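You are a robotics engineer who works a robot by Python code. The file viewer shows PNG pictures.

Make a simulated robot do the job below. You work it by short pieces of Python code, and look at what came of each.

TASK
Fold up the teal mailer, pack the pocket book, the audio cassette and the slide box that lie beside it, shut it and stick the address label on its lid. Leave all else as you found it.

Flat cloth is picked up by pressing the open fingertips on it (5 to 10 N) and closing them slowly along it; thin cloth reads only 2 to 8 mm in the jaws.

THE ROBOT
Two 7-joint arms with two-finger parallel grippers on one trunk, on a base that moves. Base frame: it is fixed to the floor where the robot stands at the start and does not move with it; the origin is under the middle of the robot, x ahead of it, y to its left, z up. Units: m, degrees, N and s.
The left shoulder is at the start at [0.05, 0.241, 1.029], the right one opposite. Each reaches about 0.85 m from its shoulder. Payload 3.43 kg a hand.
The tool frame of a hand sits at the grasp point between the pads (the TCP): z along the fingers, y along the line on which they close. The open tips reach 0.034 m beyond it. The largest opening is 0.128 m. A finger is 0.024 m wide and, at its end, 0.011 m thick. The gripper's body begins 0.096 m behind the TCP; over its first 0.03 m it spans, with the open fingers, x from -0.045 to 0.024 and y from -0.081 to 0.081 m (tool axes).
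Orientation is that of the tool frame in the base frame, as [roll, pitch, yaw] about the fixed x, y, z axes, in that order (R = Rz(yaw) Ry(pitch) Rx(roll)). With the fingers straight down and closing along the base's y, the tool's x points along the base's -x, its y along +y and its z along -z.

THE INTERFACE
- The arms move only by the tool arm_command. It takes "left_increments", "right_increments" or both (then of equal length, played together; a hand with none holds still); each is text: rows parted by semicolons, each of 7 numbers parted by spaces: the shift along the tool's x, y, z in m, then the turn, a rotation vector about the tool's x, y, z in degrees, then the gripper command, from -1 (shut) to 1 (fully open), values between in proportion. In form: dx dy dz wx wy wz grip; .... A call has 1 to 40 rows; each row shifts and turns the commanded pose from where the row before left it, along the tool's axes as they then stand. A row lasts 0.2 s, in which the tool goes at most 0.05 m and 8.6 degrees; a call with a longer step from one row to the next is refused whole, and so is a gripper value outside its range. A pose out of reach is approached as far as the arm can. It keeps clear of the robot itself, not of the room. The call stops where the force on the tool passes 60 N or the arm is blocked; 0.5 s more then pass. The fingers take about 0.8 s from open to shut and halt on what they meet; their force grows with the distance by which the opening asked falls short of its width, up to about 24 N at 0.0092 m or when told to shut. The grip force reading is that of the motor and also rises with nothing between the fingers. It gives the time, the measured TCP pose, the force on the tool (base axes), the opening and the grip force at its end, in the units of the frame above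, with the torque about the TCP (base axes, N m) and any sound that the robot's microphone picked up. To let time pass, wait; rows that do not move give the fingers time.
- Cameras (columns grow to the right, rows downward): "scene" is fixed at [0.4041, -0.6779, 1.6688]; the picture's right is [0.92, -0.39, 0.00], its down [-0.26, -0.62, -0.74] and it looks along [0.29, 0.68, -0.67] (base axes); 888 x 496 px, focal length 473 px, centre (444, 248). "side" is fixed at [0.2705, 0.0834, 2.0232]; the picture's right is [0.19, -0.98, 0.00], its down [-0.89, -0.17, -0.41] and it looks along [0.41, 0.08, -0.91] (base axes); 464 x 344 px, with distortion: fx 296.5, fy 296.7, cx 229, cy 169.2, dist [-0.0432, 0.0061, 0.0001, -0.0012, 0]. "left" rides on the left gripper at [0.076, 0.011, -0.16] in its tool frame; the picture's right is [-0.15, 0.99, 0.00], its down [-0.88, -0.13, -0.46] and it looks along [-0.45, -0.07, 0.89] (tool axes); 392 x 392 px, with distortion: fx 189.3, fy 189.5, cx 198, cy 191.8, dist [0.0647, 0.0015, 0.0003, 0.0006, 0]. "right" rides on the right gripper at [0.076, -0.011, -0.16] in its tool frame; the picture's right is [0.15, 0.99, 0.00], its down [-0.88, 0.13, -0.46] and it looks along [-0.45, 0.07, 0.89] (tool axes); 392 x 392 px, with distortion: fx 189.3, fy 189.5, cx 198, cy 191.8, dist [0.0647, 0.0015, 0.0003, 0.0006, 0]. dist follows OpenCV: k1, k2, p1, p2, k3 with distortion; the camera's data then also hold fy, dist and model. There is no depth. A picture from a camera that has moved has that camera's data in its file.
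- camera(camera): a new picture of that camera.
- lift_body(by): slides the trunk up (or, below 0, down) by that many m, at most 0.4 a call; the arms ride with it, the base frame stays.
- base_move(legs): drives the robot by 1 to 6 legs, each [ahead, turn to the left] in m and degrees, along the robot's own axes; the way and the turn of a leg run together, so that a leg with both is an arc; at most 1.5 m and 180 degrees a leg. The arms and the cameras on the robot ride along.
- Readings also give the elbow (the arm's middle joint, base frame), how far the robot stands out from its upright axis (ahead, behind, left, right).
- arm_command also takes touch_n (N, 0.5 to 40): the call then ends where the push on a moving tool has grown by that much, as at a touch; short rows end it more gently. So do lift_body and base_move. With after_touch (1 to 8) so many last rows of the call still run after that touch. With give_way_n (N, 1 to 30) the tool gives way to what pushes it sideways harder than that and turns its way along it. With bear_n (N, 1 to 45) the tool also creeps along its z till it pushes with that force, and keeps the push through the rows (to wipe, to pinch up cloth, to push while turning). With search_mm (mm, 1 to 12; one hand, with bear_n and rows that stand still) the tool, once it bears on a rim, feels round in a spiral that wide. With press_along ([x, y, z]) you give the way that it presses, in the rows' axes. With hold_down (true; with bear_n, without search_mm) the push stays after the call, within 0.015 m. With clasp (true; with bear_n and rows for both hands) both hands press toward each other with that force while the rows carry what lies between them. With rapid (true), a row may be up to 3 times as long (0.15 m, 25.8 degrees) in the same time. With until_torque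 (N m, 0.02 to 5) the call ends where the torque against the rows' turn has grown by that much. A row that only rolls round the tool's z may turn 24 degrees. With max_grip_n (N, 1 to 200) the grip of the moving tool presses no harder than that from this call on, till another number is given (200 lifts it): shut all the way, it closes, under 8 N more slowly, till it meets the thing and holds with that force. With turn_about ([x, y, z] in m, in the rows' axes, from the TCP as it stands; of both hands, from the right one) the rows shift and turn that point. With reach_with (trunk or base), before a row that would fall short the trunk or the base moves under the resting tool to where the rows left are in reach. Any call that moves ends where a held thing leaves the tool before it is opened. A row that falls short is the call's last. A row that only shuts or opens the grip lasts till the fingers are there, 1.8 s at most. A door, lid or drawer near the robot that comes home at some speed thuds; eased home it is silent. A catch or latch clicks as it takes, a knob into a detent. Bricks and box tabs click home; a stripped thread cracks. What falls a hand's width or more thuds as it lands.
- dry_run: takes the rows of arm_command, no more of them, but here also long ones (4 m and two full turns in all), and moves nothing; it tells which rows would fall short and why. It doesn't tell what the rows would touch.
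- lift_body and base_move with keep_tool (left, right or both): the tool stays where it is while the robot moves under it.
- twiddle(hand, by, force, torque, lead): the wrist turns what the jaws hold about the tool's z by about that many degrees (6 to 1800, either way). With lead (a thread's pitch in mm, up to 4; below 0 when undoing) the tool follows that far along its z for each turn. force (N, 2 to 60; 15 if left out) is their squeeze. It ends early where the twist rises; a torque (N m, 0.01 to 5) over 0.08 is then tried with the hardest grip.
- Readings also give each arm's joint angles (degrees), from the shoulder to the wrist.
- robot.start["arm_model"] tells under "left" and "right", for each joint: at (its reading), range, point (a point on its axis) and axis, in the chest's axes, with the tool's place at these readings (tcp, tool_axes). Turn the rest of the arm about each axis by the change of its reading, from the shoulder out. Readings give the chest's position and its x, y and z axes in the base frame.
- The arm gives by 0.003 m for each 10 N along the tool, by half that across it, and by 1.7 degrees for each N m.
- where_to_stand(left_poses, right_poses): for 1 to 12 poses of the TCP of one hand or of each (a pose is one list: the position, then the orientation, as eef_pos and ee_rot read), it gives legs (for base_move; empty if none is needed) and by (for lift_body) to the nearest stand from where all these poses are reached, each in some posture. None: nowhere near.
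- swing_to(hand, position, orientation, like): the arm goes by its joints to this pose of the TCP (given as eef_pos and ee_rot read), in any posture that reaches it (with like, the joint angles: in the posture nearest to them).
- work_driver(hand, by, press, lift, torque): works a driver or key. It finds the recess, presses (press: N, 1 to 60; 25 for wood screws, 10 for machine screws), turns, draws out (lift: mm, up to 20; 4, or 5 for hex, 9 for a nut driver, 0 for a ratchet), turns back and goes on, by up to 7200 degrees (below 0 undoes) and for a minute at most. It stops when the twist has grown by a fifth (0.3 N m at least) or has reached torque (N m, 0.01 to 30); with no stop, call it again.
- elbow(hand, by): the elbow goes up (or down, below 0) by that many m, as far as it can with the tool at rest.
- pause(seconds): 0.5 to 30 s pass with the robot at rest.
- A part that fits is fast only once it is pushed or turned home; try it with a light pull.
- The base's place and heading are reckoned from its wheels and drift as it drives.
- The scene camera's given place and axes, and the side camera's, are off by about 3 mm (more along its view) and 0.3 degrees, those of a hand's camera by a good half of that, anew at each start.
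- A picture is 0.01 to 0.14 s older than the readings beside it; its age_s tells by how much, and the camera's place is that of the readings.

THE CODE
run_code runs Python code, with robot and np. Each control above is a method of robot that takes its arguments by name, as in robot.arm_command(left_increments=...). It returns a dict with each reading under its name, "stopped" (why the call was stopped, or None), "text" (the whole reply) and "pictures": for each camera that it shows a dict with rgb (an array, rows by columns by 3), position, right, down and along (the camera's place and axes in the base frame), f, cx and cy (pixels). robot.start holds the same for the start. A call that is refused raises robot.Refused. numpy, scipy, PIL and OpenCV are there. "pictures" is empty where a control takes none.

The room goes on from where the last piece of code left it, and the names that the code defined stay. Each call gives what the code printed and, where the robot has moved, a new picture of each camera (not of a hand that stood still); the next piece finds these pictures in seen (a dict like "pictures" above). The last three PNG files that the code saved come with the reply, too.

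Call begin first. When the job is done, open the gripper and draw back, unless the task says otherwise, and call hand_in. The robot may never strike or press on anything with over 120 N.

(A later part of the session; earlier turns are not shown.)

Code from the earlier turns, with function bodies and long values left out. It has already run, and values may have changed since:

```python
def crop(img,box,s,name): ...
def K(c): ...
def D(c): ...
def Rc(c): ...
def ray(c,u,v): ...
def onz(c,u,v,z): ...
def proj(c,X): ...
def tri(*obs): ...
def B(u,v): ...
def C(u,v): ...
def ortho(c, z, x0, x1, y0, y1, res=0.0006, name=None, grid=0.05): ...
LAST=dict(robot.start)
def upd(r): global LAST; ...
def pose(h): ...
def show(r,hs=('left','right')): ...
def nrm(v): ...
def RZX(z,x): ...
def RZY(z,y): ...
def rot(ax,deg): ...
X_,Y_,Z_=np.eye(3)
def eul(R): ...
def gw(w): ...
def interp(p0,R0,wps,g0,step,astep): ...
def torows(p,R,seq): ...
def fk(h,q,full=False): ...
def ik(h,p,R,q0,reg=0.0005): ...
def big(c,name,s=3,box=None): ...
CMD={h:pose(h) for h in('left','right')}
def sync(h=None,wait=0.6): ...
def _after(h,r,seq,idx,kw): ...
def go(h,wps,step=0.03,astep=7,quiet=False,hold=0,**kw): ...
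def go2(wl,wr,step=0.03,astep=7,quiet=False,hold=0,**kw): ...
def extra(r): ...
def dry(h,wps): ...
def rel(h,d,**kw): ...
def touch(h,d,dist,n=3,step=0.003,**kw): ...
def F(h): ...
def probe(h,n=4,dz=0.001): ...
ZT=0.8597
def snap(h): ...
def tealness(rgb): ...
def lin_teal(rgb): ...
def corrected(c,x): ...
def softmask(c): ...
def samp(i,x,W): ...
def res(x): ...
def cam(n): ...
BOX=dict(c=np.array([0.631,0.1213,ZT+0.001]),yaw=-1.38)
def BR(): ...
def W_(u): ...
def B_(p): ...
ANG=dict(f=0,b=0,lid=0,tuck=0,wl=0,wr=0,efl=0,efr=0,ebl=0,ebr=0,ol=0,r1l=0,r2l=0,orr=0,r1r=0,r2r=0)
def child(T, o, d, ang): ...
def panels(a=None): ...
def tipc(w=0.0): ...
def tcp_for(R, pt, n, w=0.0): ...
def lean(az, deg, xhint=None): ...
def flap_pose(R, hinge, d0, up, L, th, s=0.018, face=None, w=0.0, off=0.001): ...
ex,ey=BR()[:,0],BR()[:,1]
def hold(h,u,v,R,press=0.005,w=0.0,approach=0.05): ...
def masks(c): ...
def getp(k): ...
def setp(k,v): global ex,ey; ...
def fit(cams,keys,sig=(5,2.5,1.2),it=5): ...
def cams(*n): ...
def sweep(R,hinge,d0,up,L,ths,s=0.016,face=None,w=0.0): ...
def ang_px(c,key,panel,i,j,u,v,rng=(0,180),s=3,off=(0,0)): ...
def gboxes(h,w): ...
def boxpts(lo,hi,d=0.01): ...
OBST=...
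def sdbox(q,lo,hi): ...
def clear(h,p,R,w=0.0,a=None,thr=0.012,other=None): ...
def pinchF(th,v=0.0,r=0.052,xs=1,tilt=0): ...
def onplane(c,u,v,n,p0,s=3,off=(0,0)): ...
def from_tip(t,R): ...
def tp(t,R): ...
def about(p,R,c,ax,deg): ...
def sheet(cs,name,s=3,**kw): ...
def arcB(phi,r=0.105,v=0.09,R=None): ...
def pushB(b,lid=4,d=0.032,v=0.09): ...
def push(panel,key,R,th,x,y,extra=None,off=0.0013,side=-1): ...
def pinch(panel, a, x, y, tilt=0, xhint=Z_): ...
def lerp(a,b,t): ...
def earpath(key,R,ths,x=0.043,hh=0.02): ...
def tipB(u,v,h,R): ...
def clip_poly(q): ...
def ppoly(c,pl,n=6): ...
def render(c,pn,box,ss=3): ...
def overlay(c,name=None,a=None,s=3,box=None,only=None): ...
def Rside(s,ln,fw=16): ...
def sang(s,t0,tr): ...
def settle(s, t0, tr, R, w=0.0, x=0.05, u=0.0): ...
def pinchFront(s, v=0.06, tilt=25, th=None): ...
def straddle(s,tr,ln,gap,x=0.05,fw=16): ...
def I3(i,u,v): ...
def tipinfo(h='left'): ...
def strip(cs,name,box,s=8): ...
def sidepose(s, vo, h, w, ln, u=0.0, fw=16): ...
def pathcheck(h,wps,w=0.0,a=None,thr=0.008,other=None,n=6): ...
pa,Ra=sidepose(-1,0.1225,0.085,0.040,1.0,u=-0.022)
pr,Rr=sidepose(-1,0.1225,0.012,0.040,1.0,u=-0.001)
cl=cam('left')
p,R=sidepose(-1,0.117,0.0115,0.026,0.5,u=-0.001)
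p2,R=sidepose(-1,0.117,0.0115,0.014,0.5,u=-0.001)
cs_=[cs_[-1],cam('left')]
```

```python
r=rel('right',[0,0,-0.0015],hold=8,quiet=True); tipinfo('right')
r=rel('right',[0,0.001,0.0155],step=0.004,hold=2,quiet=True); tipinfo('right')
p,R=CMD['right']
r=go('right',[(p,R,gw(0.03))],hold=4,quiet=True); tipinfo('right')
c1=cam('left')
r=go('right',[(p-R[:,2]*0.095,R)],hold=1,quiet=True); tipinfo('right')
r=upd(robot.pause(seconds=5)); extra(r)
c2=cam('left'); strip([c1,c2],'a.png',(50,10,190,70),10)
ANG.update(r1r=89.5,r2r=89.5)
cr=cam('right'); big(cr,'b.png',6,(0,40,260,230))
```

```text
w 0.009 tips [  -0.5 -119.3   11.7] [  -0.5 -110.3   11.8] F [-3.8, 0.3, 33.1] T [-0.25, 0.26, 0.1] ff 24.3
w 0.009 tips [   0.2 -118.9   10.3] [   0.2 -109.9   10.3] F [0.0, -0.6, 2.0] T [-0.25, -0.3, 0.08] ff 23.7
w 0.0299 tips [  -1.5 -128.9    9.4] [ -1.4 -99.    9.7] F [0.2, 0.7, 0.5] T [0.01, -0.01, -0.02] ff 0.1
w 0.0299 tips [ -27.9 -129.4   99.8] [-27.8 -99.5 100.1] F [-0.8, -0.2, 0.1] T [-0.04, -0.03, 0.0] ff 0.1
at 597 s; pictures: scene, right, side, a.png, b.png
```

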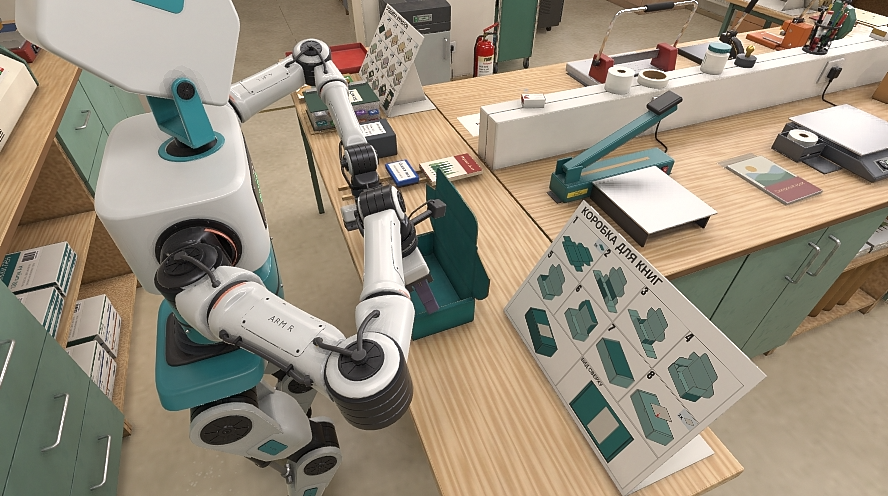

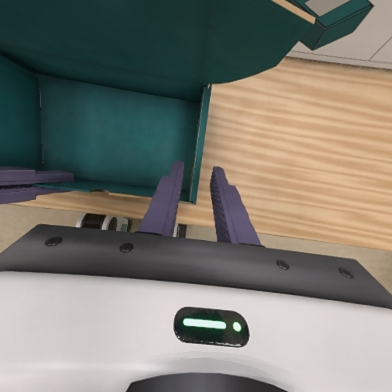

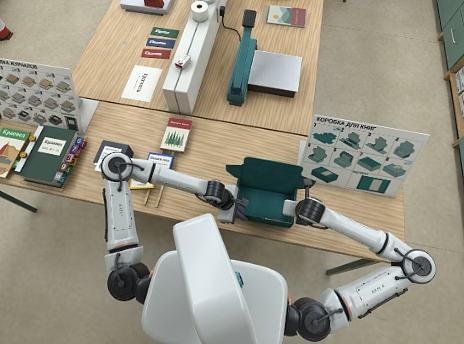

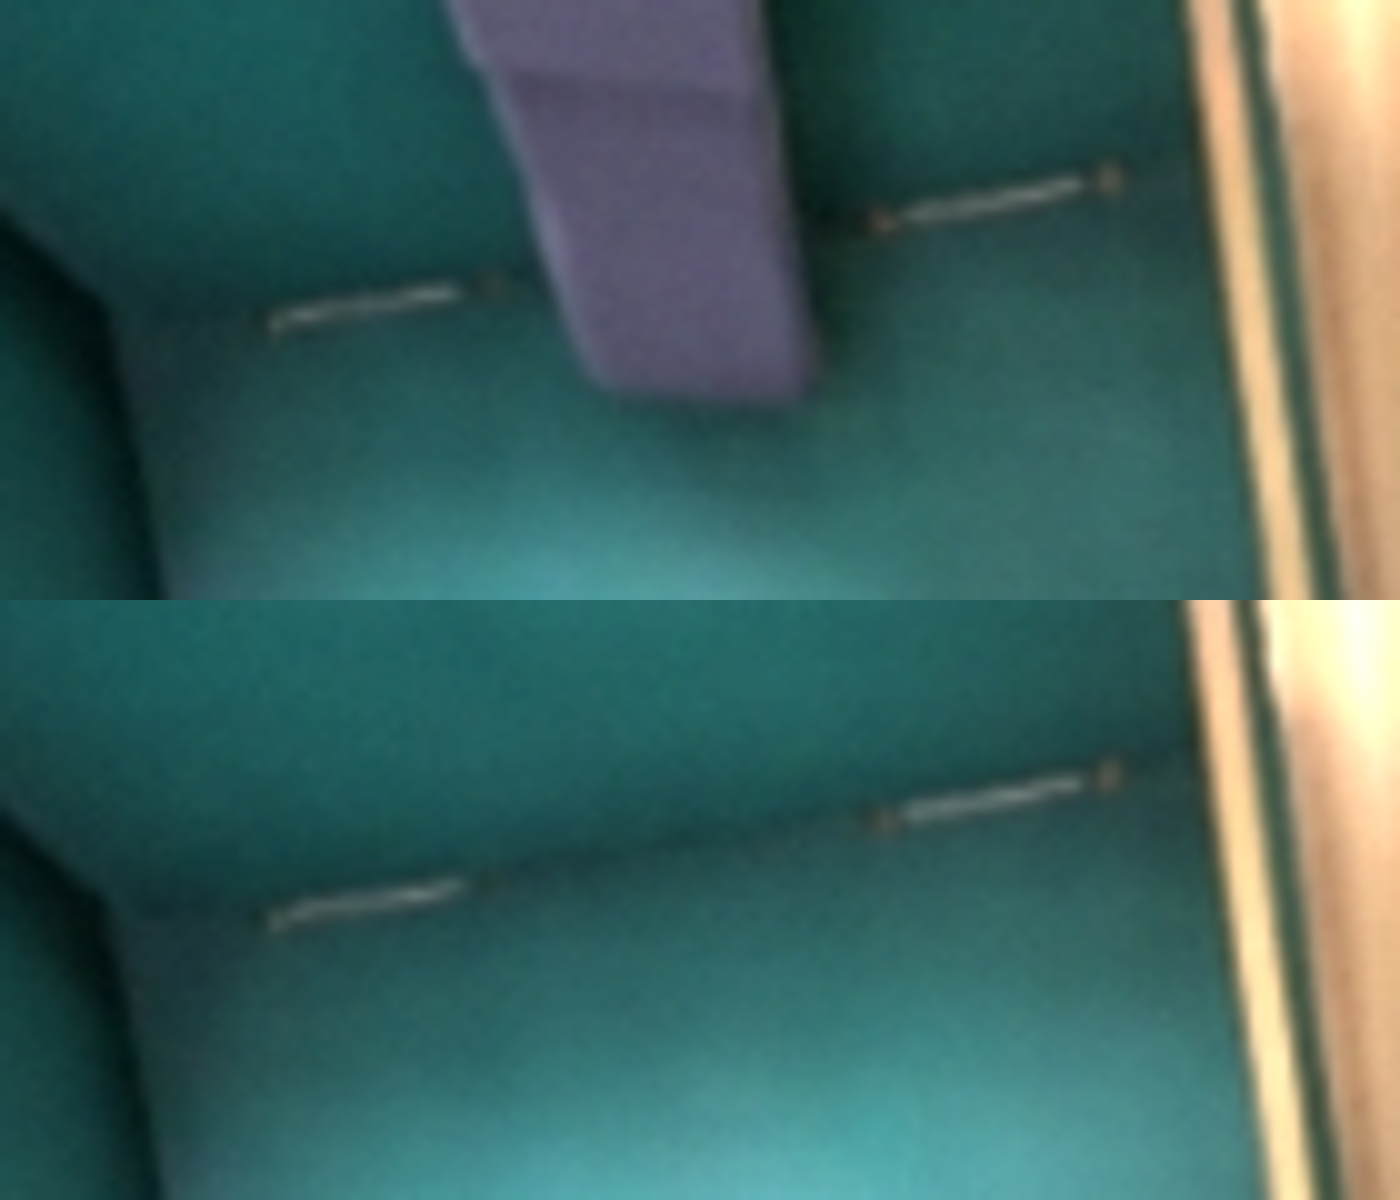

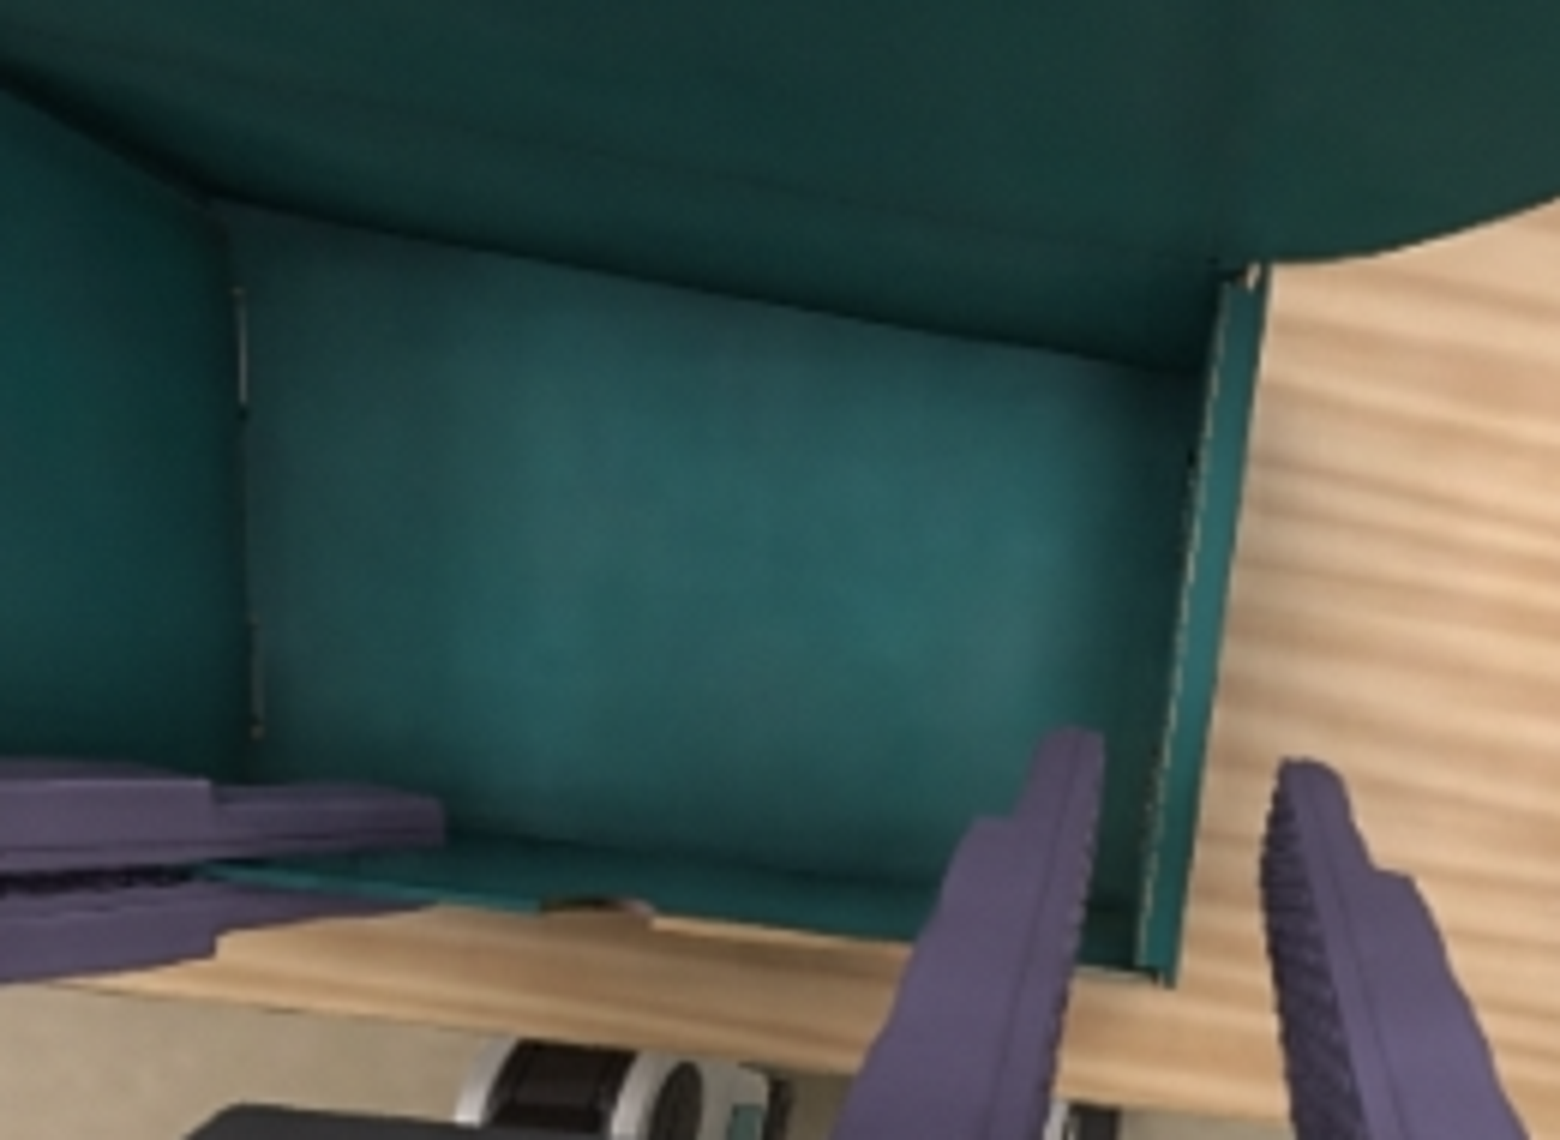

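```python
rel('left',[0,0,0.0012],hold=1,quiet=True)
rel('left',[0,0.095,0],step=0.012,hold=2)
BOX['c']=BOX['c']+[0,0.095,0]
p,R=CMD['left']
go('left',[(p,R,gw(0.02))],hold=3,quiet=True)
go('left',[(p-R[:,2]*0.09,R)],hold=1,quiet=True)
# look at the book from above
Rb=lean(180,12)
wps=[(np.array([0.60,0.33,1.06]),RZX([0,0,-1],-ey)),(np.array([0.80,0.45,1.0]),lean(180,20),1)]
print(pathcheck('left',wps,0.12)); dry('left',wps); print(OBST.keys())
```

```text
left [0.5795, 0.1876, 0.9168] [-179.8, -25.0, -90.0] F [-0.5, 0.7, 0.1] T [0.1, -0.07, -0.01] w 0.0026 ff 23.7 q [104.5, 43.9, -116.6, 124.2, -83.7, 46.4, -15.7]
{}
DRY left 6 every row is in reach
dict_keys(['sign', 'book', 'cass', 'slide', 'rail', 'disp', 'block'])
at 602 s; pictures: scene, left, side
```

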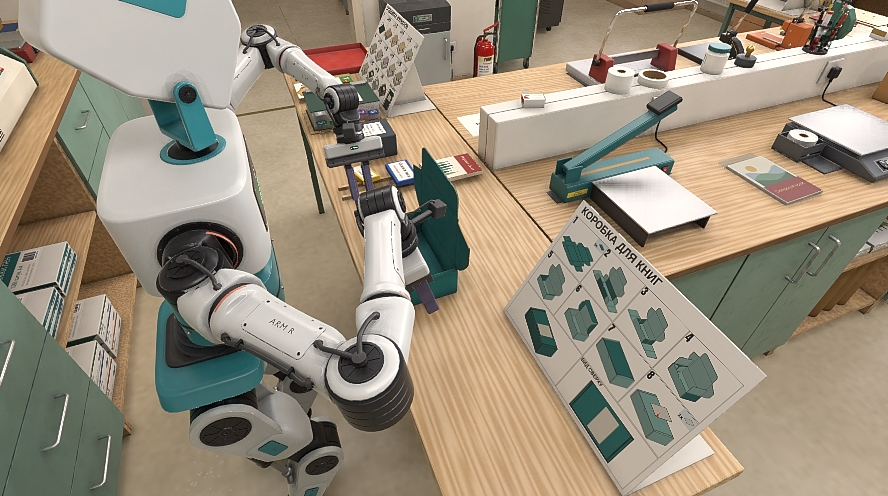

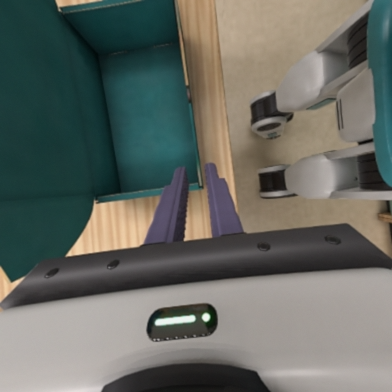

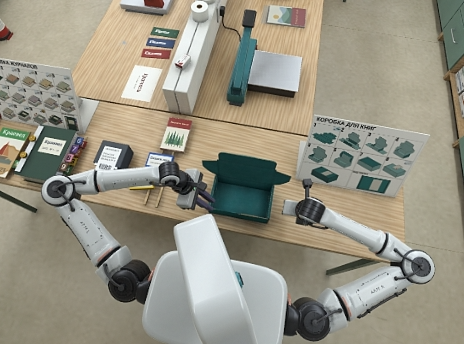

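```python
go('left',wps[:1],hold=1,quiet=True)
go('left',[(np.array([0.62,0.50,0.99]),lean(180,5),1)],hold=3); cA=cam('left')
go('left',[(np.array([0.80,0.33,0.99]),lean(180,20),1)][:0]+[(np.array([0.74,0.42,0.99]),lean(180,15),1)],hold=3); cB=cam('left')
go('left',[(np.array([0.85,0.47,0.97]),lean(180,15),1)],hold=3); cC=cam('left'); print(LAST['left_elbow'])
big(cA,'a.png',4,(0,0,392,260)); big(cB,'b.png',4,(0,0,392,260)); big(cC,'c.png',4,(0,0,392,260))
```

```text
left [0.6217, 0.499, 0.9886] [179.9, -4.7, -0.3] F [0.0, -0.4, 0.3] T [-0.02, 0.03, 0.03] w 0.1275 ff 0.0 q [127.2, 77.2, -123.1, 114.5, -84.3, 85.9, 34.9]
left [0.7384, 0.4176, 0.988] [179.7, -14.8, 0.0] F [-0.5, -0.2, 0.1] T [0.02, 0.0, -0.01] w 0.1275 ff 0.0 q [118.5, 55.1, -120.3, 102.1, -86.0, 69.5, 44.2]
left [0.8477, 0.4662, 0.9674] [179.7, -14.8, 0.0] F [-1.0, 0.1, 0.2] T [-0.01, 0.02, 0.03] w 0.1275 ff 0.0 q [106.6, 42.6, -117.2, 67.4, -77.8, 66.5, 21.9]
[0.5037, 0.5536, 1.2374]
at 610 s; pictures: scene, left, side, a.png, b.png, c.png
```

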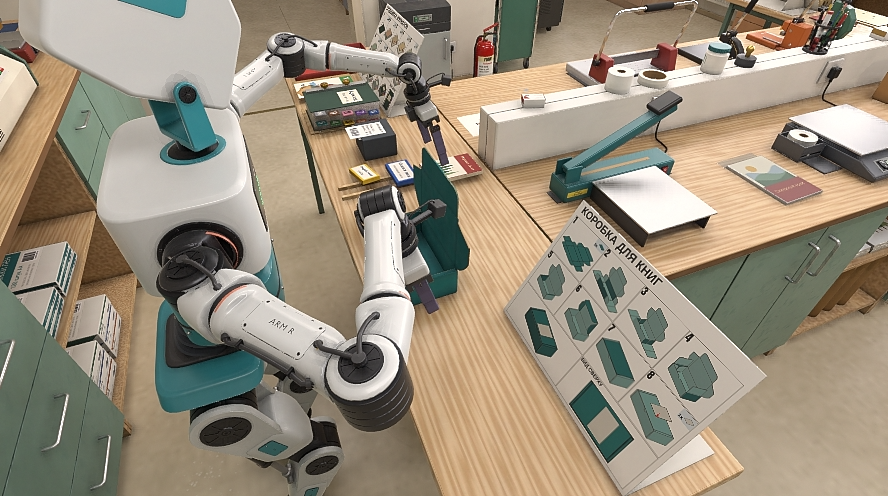

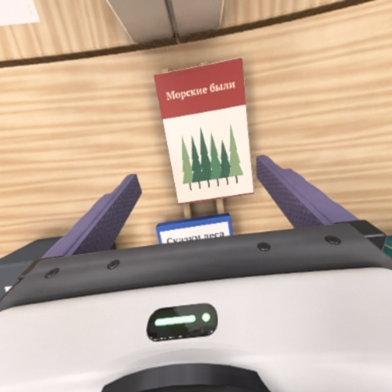

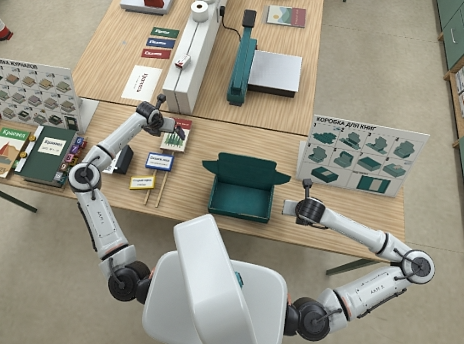

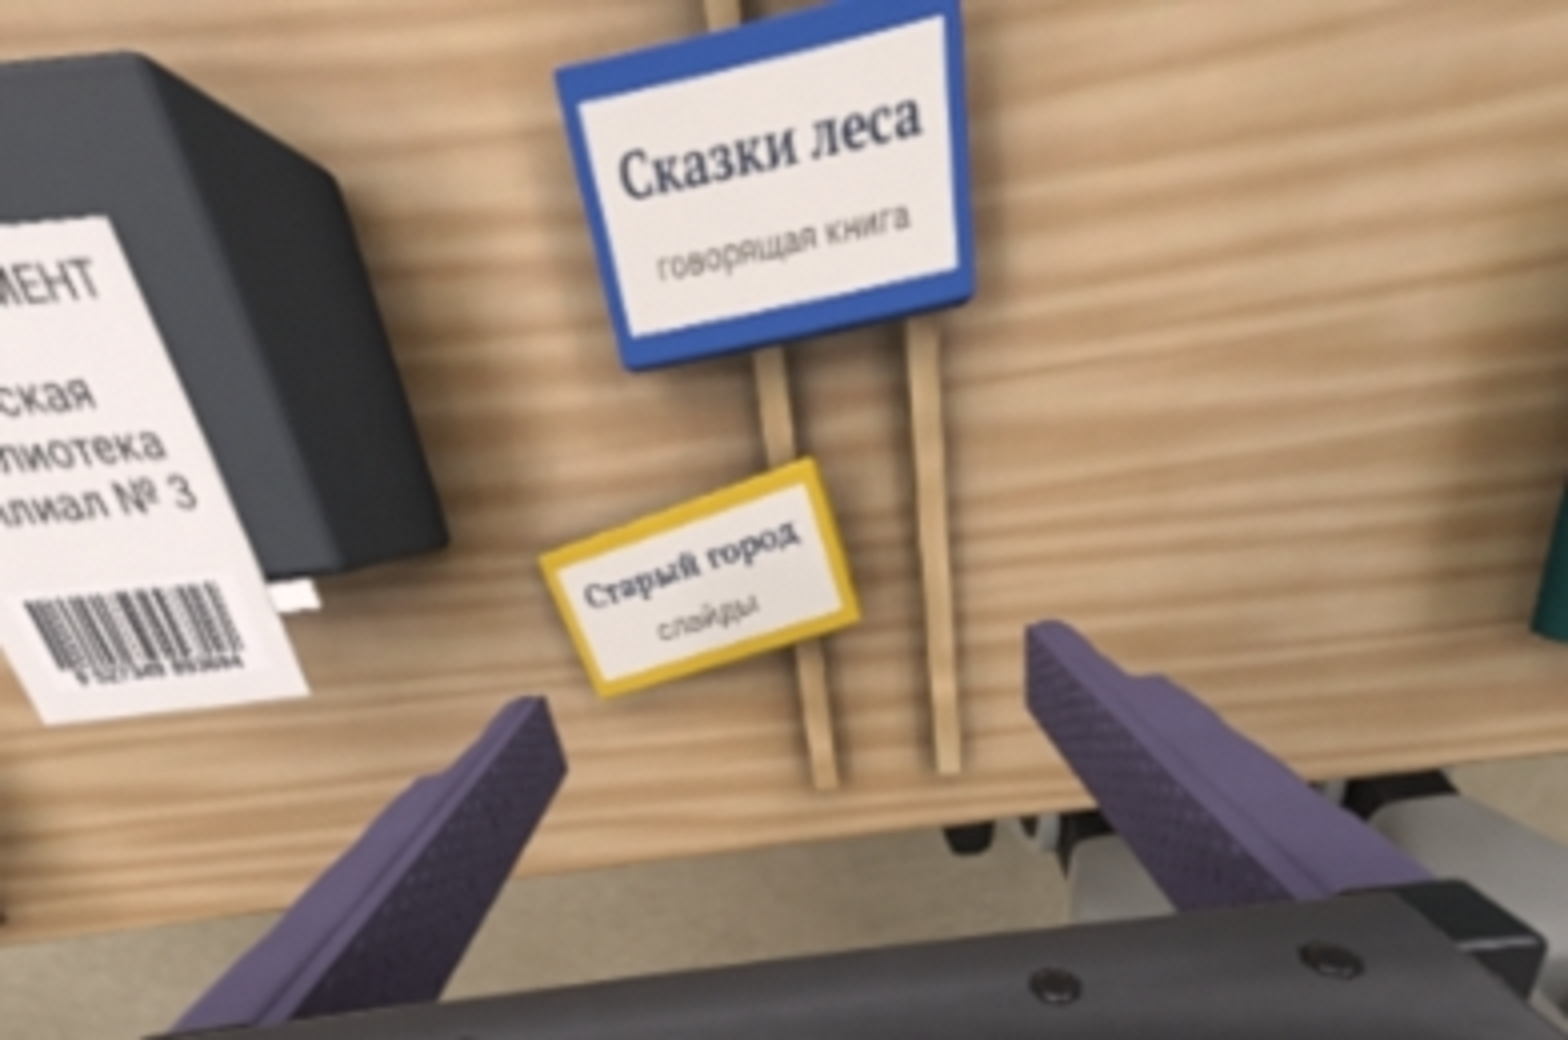

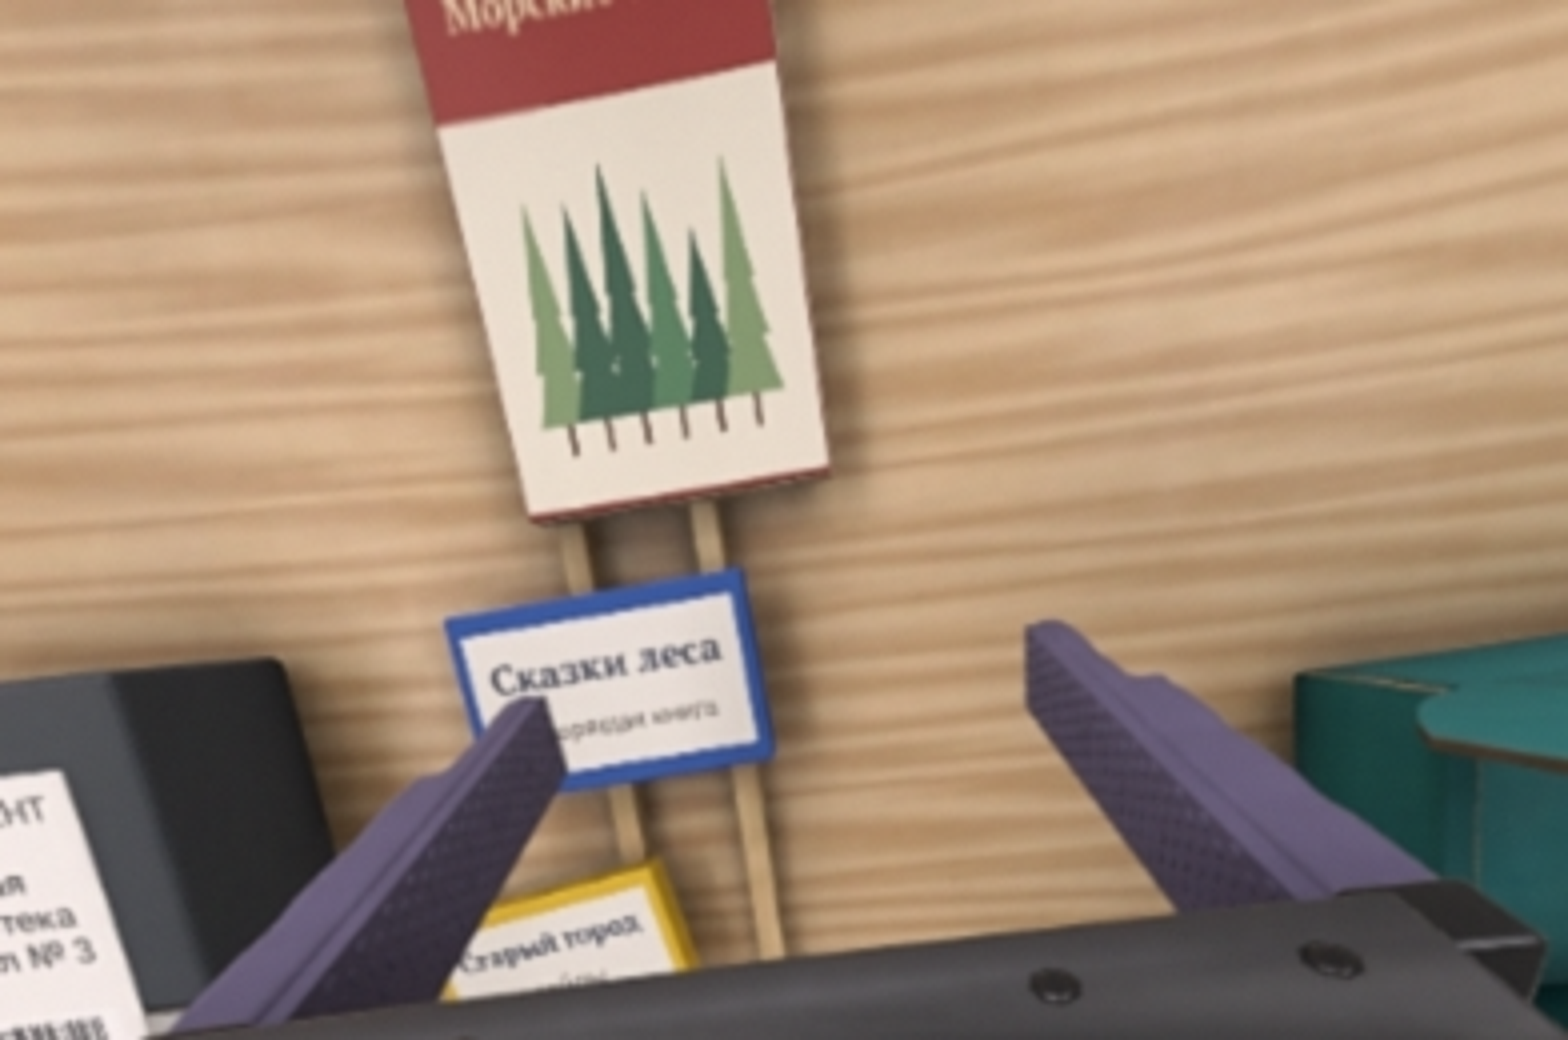

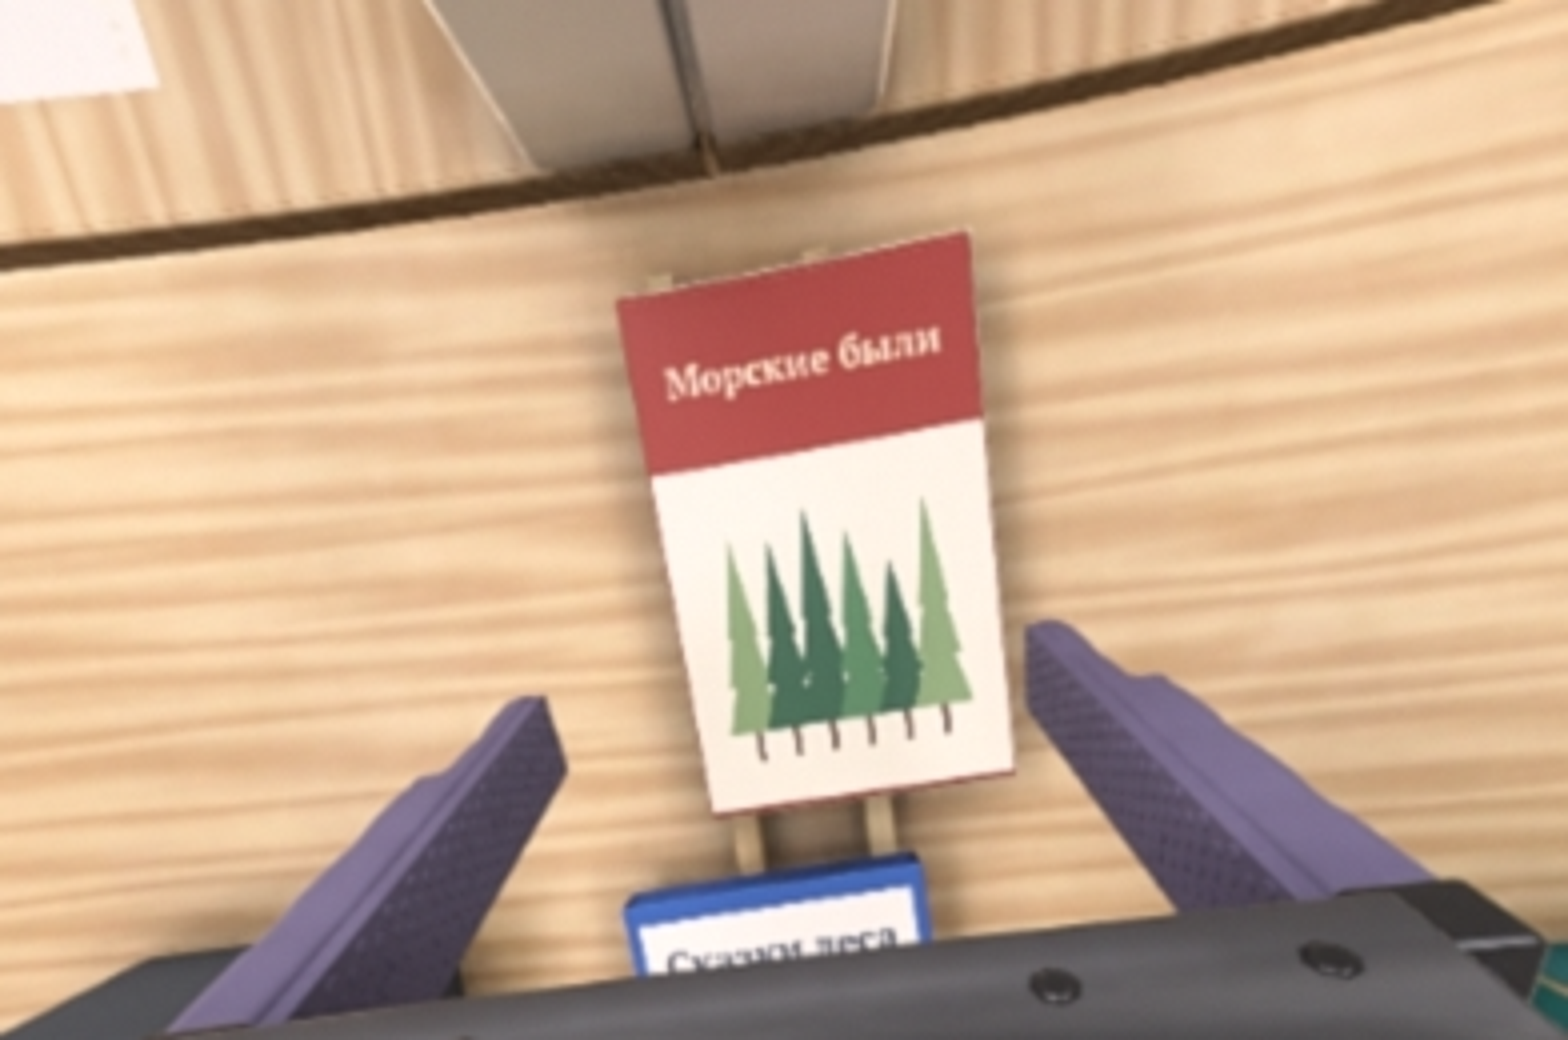

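```python
def tri2(*obs,s=4):
    A=np.zeros((3,3)); b=np.zeros(3); rays=[]
    for c,u,v in obs:
        o,d=ray(c,u/s-0.5,v/s-0.5); d=d/np.linalg.norm(d); M=np.eye(3)-np.outer(d,d); A+=M; b+=M@o; rays.append((o,M))
    P=np.linalg.solve(A,b); return np.round(np.r_[P[:2],P[2]-ZT,max(np.linalg.norm(M@(P-o)) for o,M in rays)],4)
print('book band L',tri2((cB,438,128),(cC,652,477)))
print('book band R',tri2((cB,776,60),(cC,982,419)))
print('book near L',tri2((cB,530,517),(cC,713,811)))
print('book near R',tri2((cB,828,466),(cC,1014,770)))
print('tree',tri2((cB,598,163),(cC,803,509)),tri2((cB,720,156),(cC,922,497)))
print('cass lab FL',tri2((cA,578,104),(cB,460,638)),'FR',tri2((cA,944,14),(cB,732,591)),'NR',tri2((cA,958,268),(cB,756,742)))
print('slide FR',tri2((cA,811,457),(cB,655,862)),'lab FR',tri2((cA,804,483),(cB,645,886)))
print('label FR',tri2((cA,107,216),(cB,62,770)))
def oz(c,u,v,h,s=4): return np.round(onz(c,u/s-0.5,v/s-0.5,ZT+h),4)
for h in (0.02,0.025):
    print(h,[oz(cC,*q,h)[:2].tolist() for q in [(616,299),(969,230),(1015,772),(713,814)]])
```

```text
book band L [0.9284 0.5    0.0217 0.0007]
book band R [0.9291 0.394  0.0224 0.0006]
book near L [0.8151 0.4993 0.0208 0.0007]
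book near R [0.8162 0.393  0.023  0.0007]
tree [0.9115 0.4526 0.0246 0.0004] [0.9095 0.4146 0.0212 0.0008]
cass lab FL [0.7777 0.5326 0.0274 0.0008] FR [0.7803 0.4334 0.0261 0.0008] NR [0.726  0.4329 0.0289 0.0006]
slide FR [0.683  0.4815 0.0192 0.0013] lab FR [0.6759 0.4851 0.0257 0.0011]
label FR [0.7539 0.6346 0.0768 0.001 ]
0.02 [[0.9801, 0.5008], [0.9809, 0.393], [0.8149, 0.3914], [0.8141, 0.499]]
0.025 [[0.9783, 0.4998], [0.979, 0.3941], [0.8162, 0.3925], [0.8154, 0.4981]]
at 610 s; pictures: none, as the robot has not moved
```

```python
p,R=pose('left')
def toolpt(c,u,v,x,s=4):
    o,d=ray(c,u/s-0.5,v/s-0.5); o=R.T@(o-p); d=R.T@d; return np.round((o+d*(x-o[0])/d[0])*1000,1)
for x in (0.012,0.015):
    print(x,[toolpt(cC,*q,x).tolist()[1:] for q in [(1026,628),(1060,620),(1125,675),(1160,676),(1210,712),(1290,770),(1330,808),(1430,880),(1110,700),(1330,890)]])
    print(x,[toolpt(cC,*q,x).tolist()[1:] for q in [(545,698),(512,702),(445,775),(415,780),(375,820),(255,940),(170,1030),(290,1020)]])
big(cC,'a.png',12,(250,148,370,230))
```

```text
0.012 [[67.1, 33.1], [76.4, 35.4], [77.0, -6.6], [82.7, -9.7], [83.4, -29.2], [84.0, -52.7], [82.9, -64.1], [83.4, -81.4], [69.8, -18.1], [72.6, -81.5]]
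0.012 [[-61.5, 31.9], [-70.7, 32.3], [-71.0, -10.5], [-77.5, -11.0], [-77.7, -28.0], [-77.9, -64.0], [-77.0, -82.1], [-60.3, -83.3]]
0.015 [[64.8, 24.2], [73.6, 26.5], [74.2, -13.7], [79.7, -16.6], [80.3, -35.2], [80.9, -57.6], [79.8, -68.5], [80.4, -85.0], [67.4, -24.6], [70.0, -85.1]]
0.015 [[-57.9, 23.1], [-66.7, 23.5], [-67.0, -17.3], [-73.2, -17.9], [-73.4, -34.1], [-73.5, -68.4], [-72.7, -85.6], [-56.8, -86.9]]
at 610 s; pictures: a.png
```

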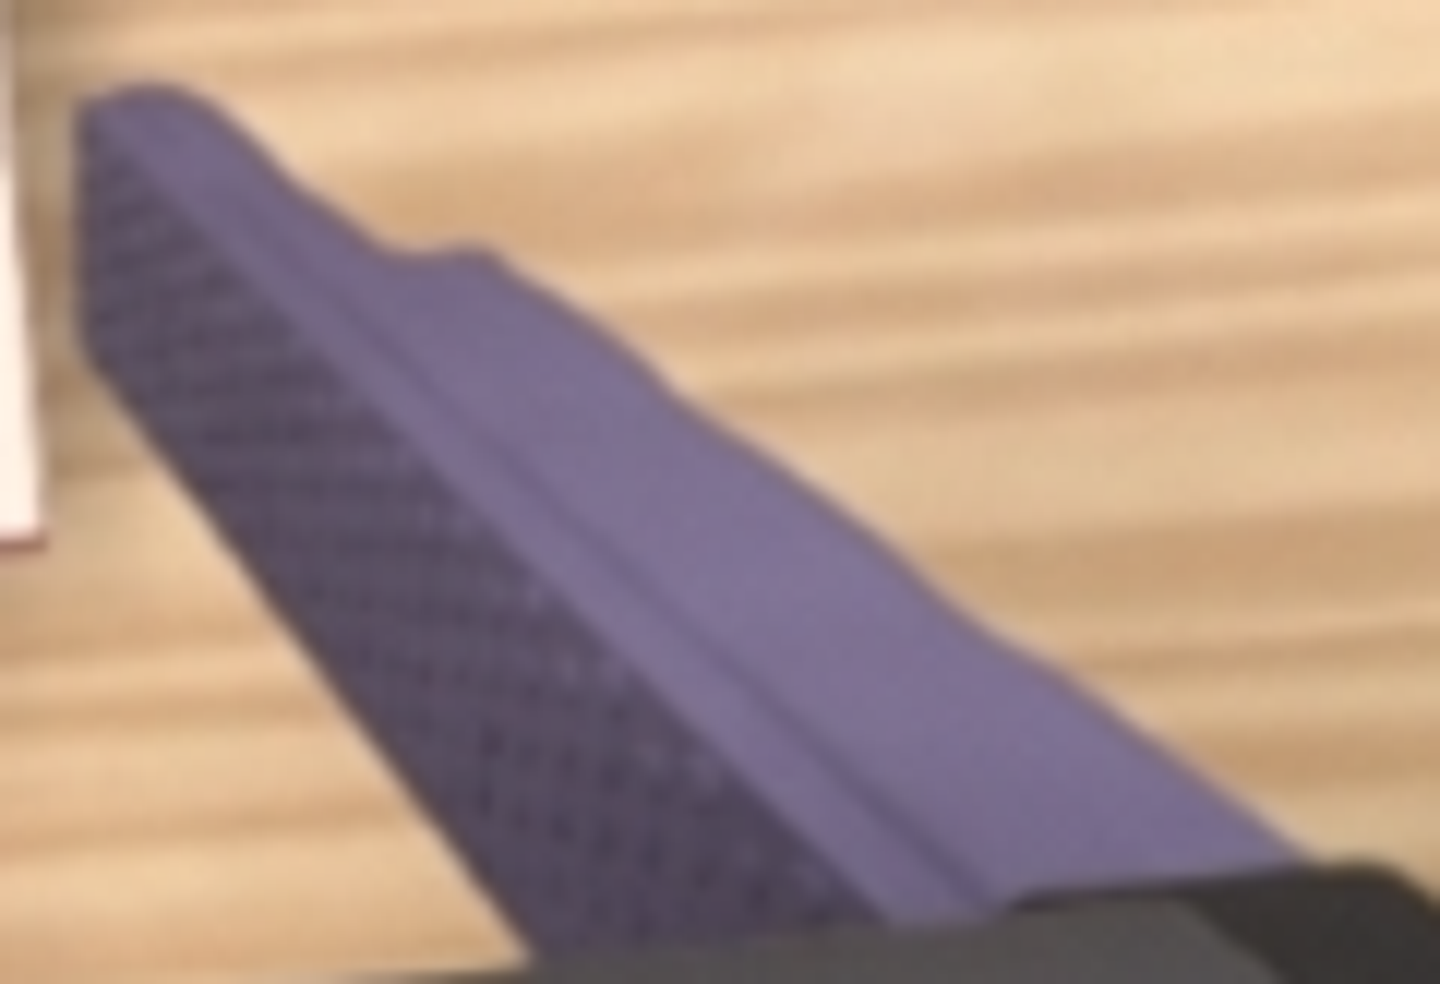

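```python
sync(wait=0)
Rb=rot(Z_,0.5)@lean(180,12)
pb,_=tp([0.8965,0.4462,ZT+0.0140],Rb)
dry('left',[(pb+[-0.008,0,0.04],Rb),(pb,Rb)])
go('left',[(pb+[-0.008,0,0.035],Rb)],hold=3)
big(cam('left'),'a.png',4,(0,0,392,260))
```

```text
DRY left 2 every row is in reach
left [0.8844, 0.4478, 0.9421] [-179.9, -12.1, 0.1] F [0.4, -0.4, 0.1] T [-0.01, 0.0, 0.01] w 0.1275 ff 0.1 q [99.3, 31.2, -115.0, 48.9, -73.9, 68.8, 15.4]
at 611 s; pictures: scene, left, side, a.png
```

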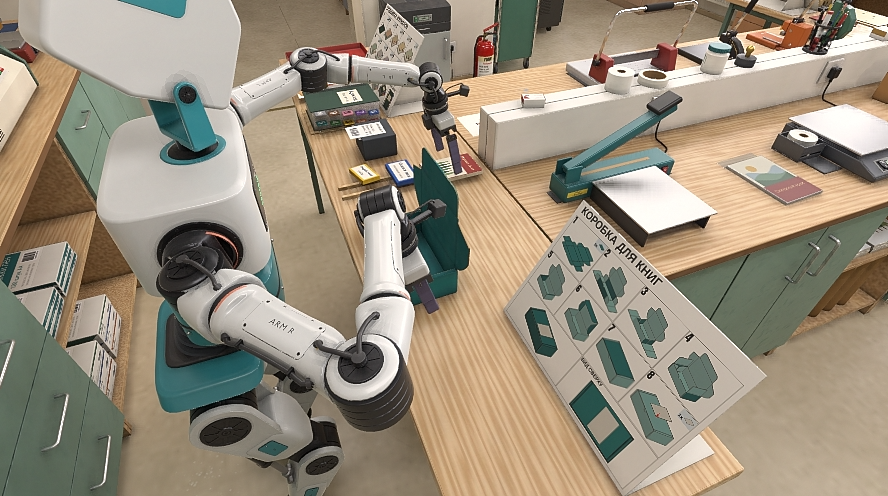

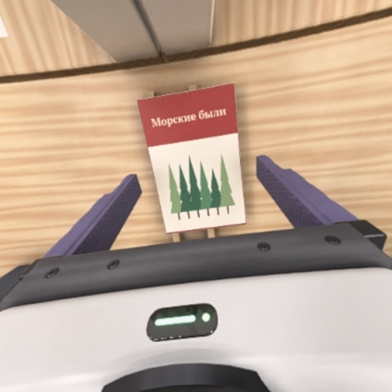

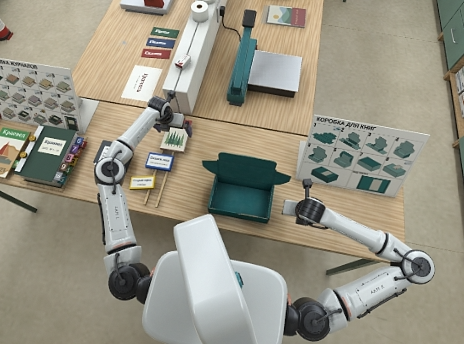

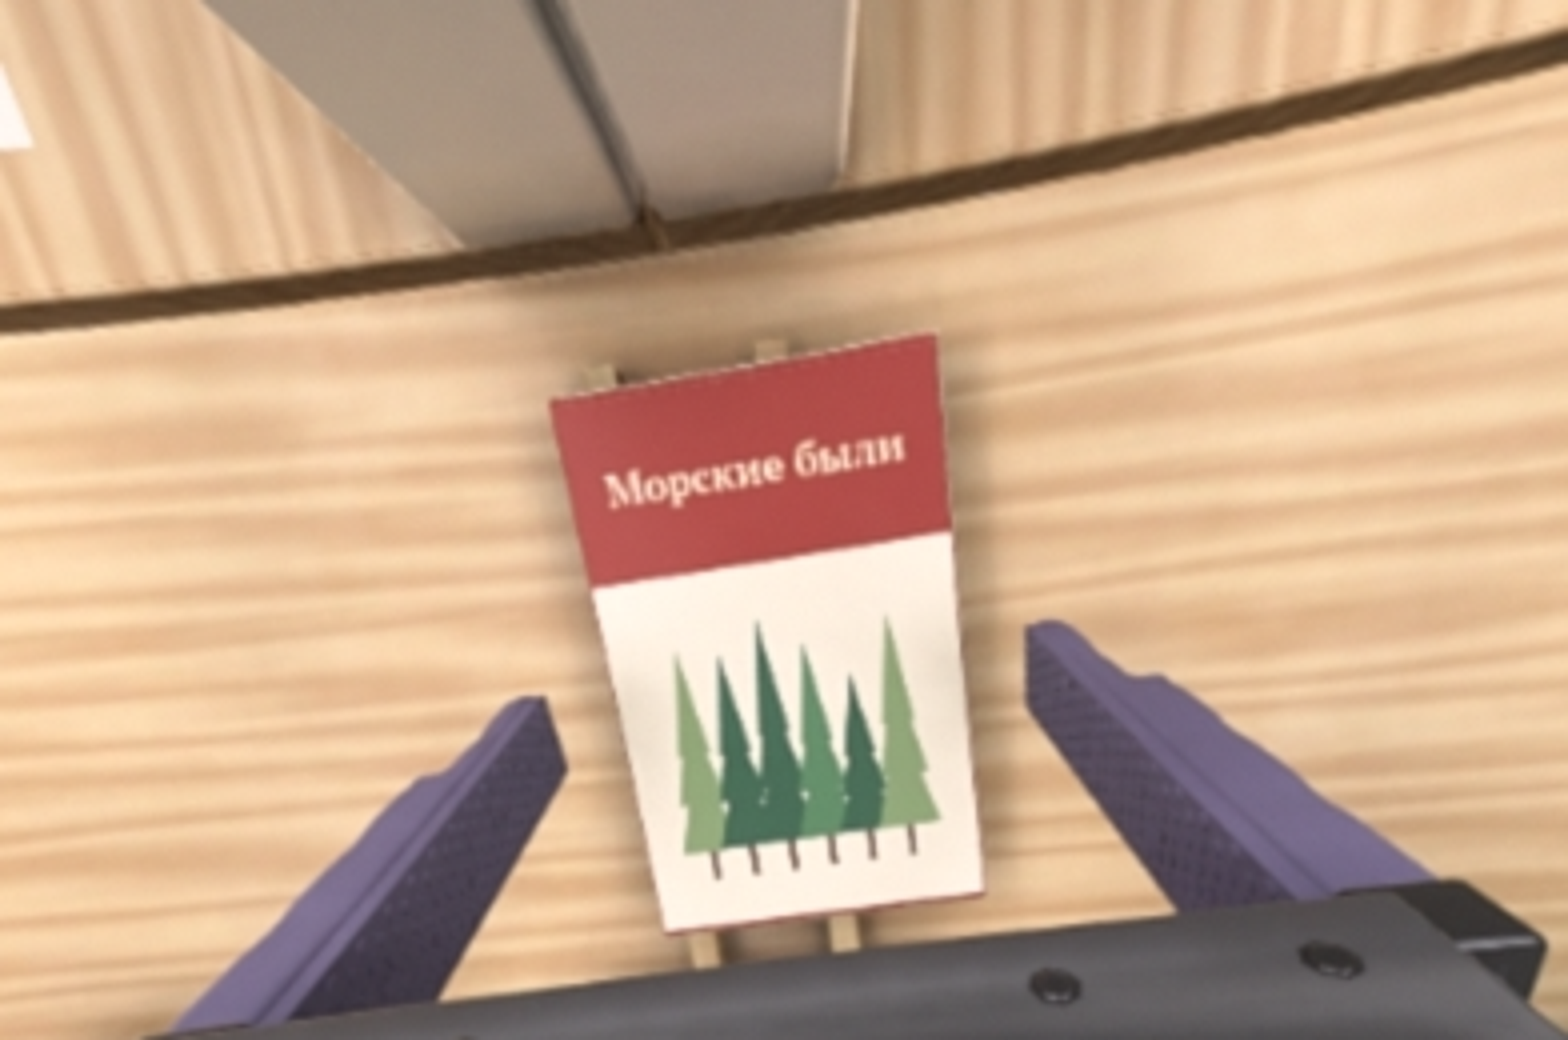

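```python
go('left',[(pb,Rb)],step=0.008,hold=3)
go('left',[(pb,Rb,gw(0.113))],hold=2,quiet=True)
go('left',[(pb,Rb,-1)],hold=4,max_grip_n=200)
cD=cam('left'); pG,RG=pose('left')
rel('left',[-0.004,0,0.03],step=0.008,hold=3)
cE=cam('left')
big(cD,'a.png',3,(0,0,392,260)); big(cE,'b.png',3,(0,0,392,260))
```

```text
left [0.8931, 0.4473, 0.907] [-179.9, -12.1, 0.1] F [0.3, 0.2, -0.6] T [0.01, 0.01, 0.01] w 0.1275 ff 0.1 q [94.6, 28.4, -114.4, 43.2, -73.6, 66.3, 13.0]
left [0.8926, 0.4474, 0.9071] [-179.9, -12.1, 0.1] F [-0.8, 0.0, 0.6] T [0.0, 0.15, 0.0] w 0.1064 ff 23.9 q [94.7, 28.6, -114.4, 43.6, -73.7, 66.2, 13.1]
left [0.8893, 0.4453, 0.9376] [-180.0, -12.1, 0.1] F [0.1, 1.0, -1.3] T [0.01, 0.04, 0.0] w 0.1064 ff 24.1 q [98.0, 29.8, -114.1, 46.0, -73.9, 69.0, 14.1]
at 617 s; pictures: scene, left, side, a.png, b.png
```

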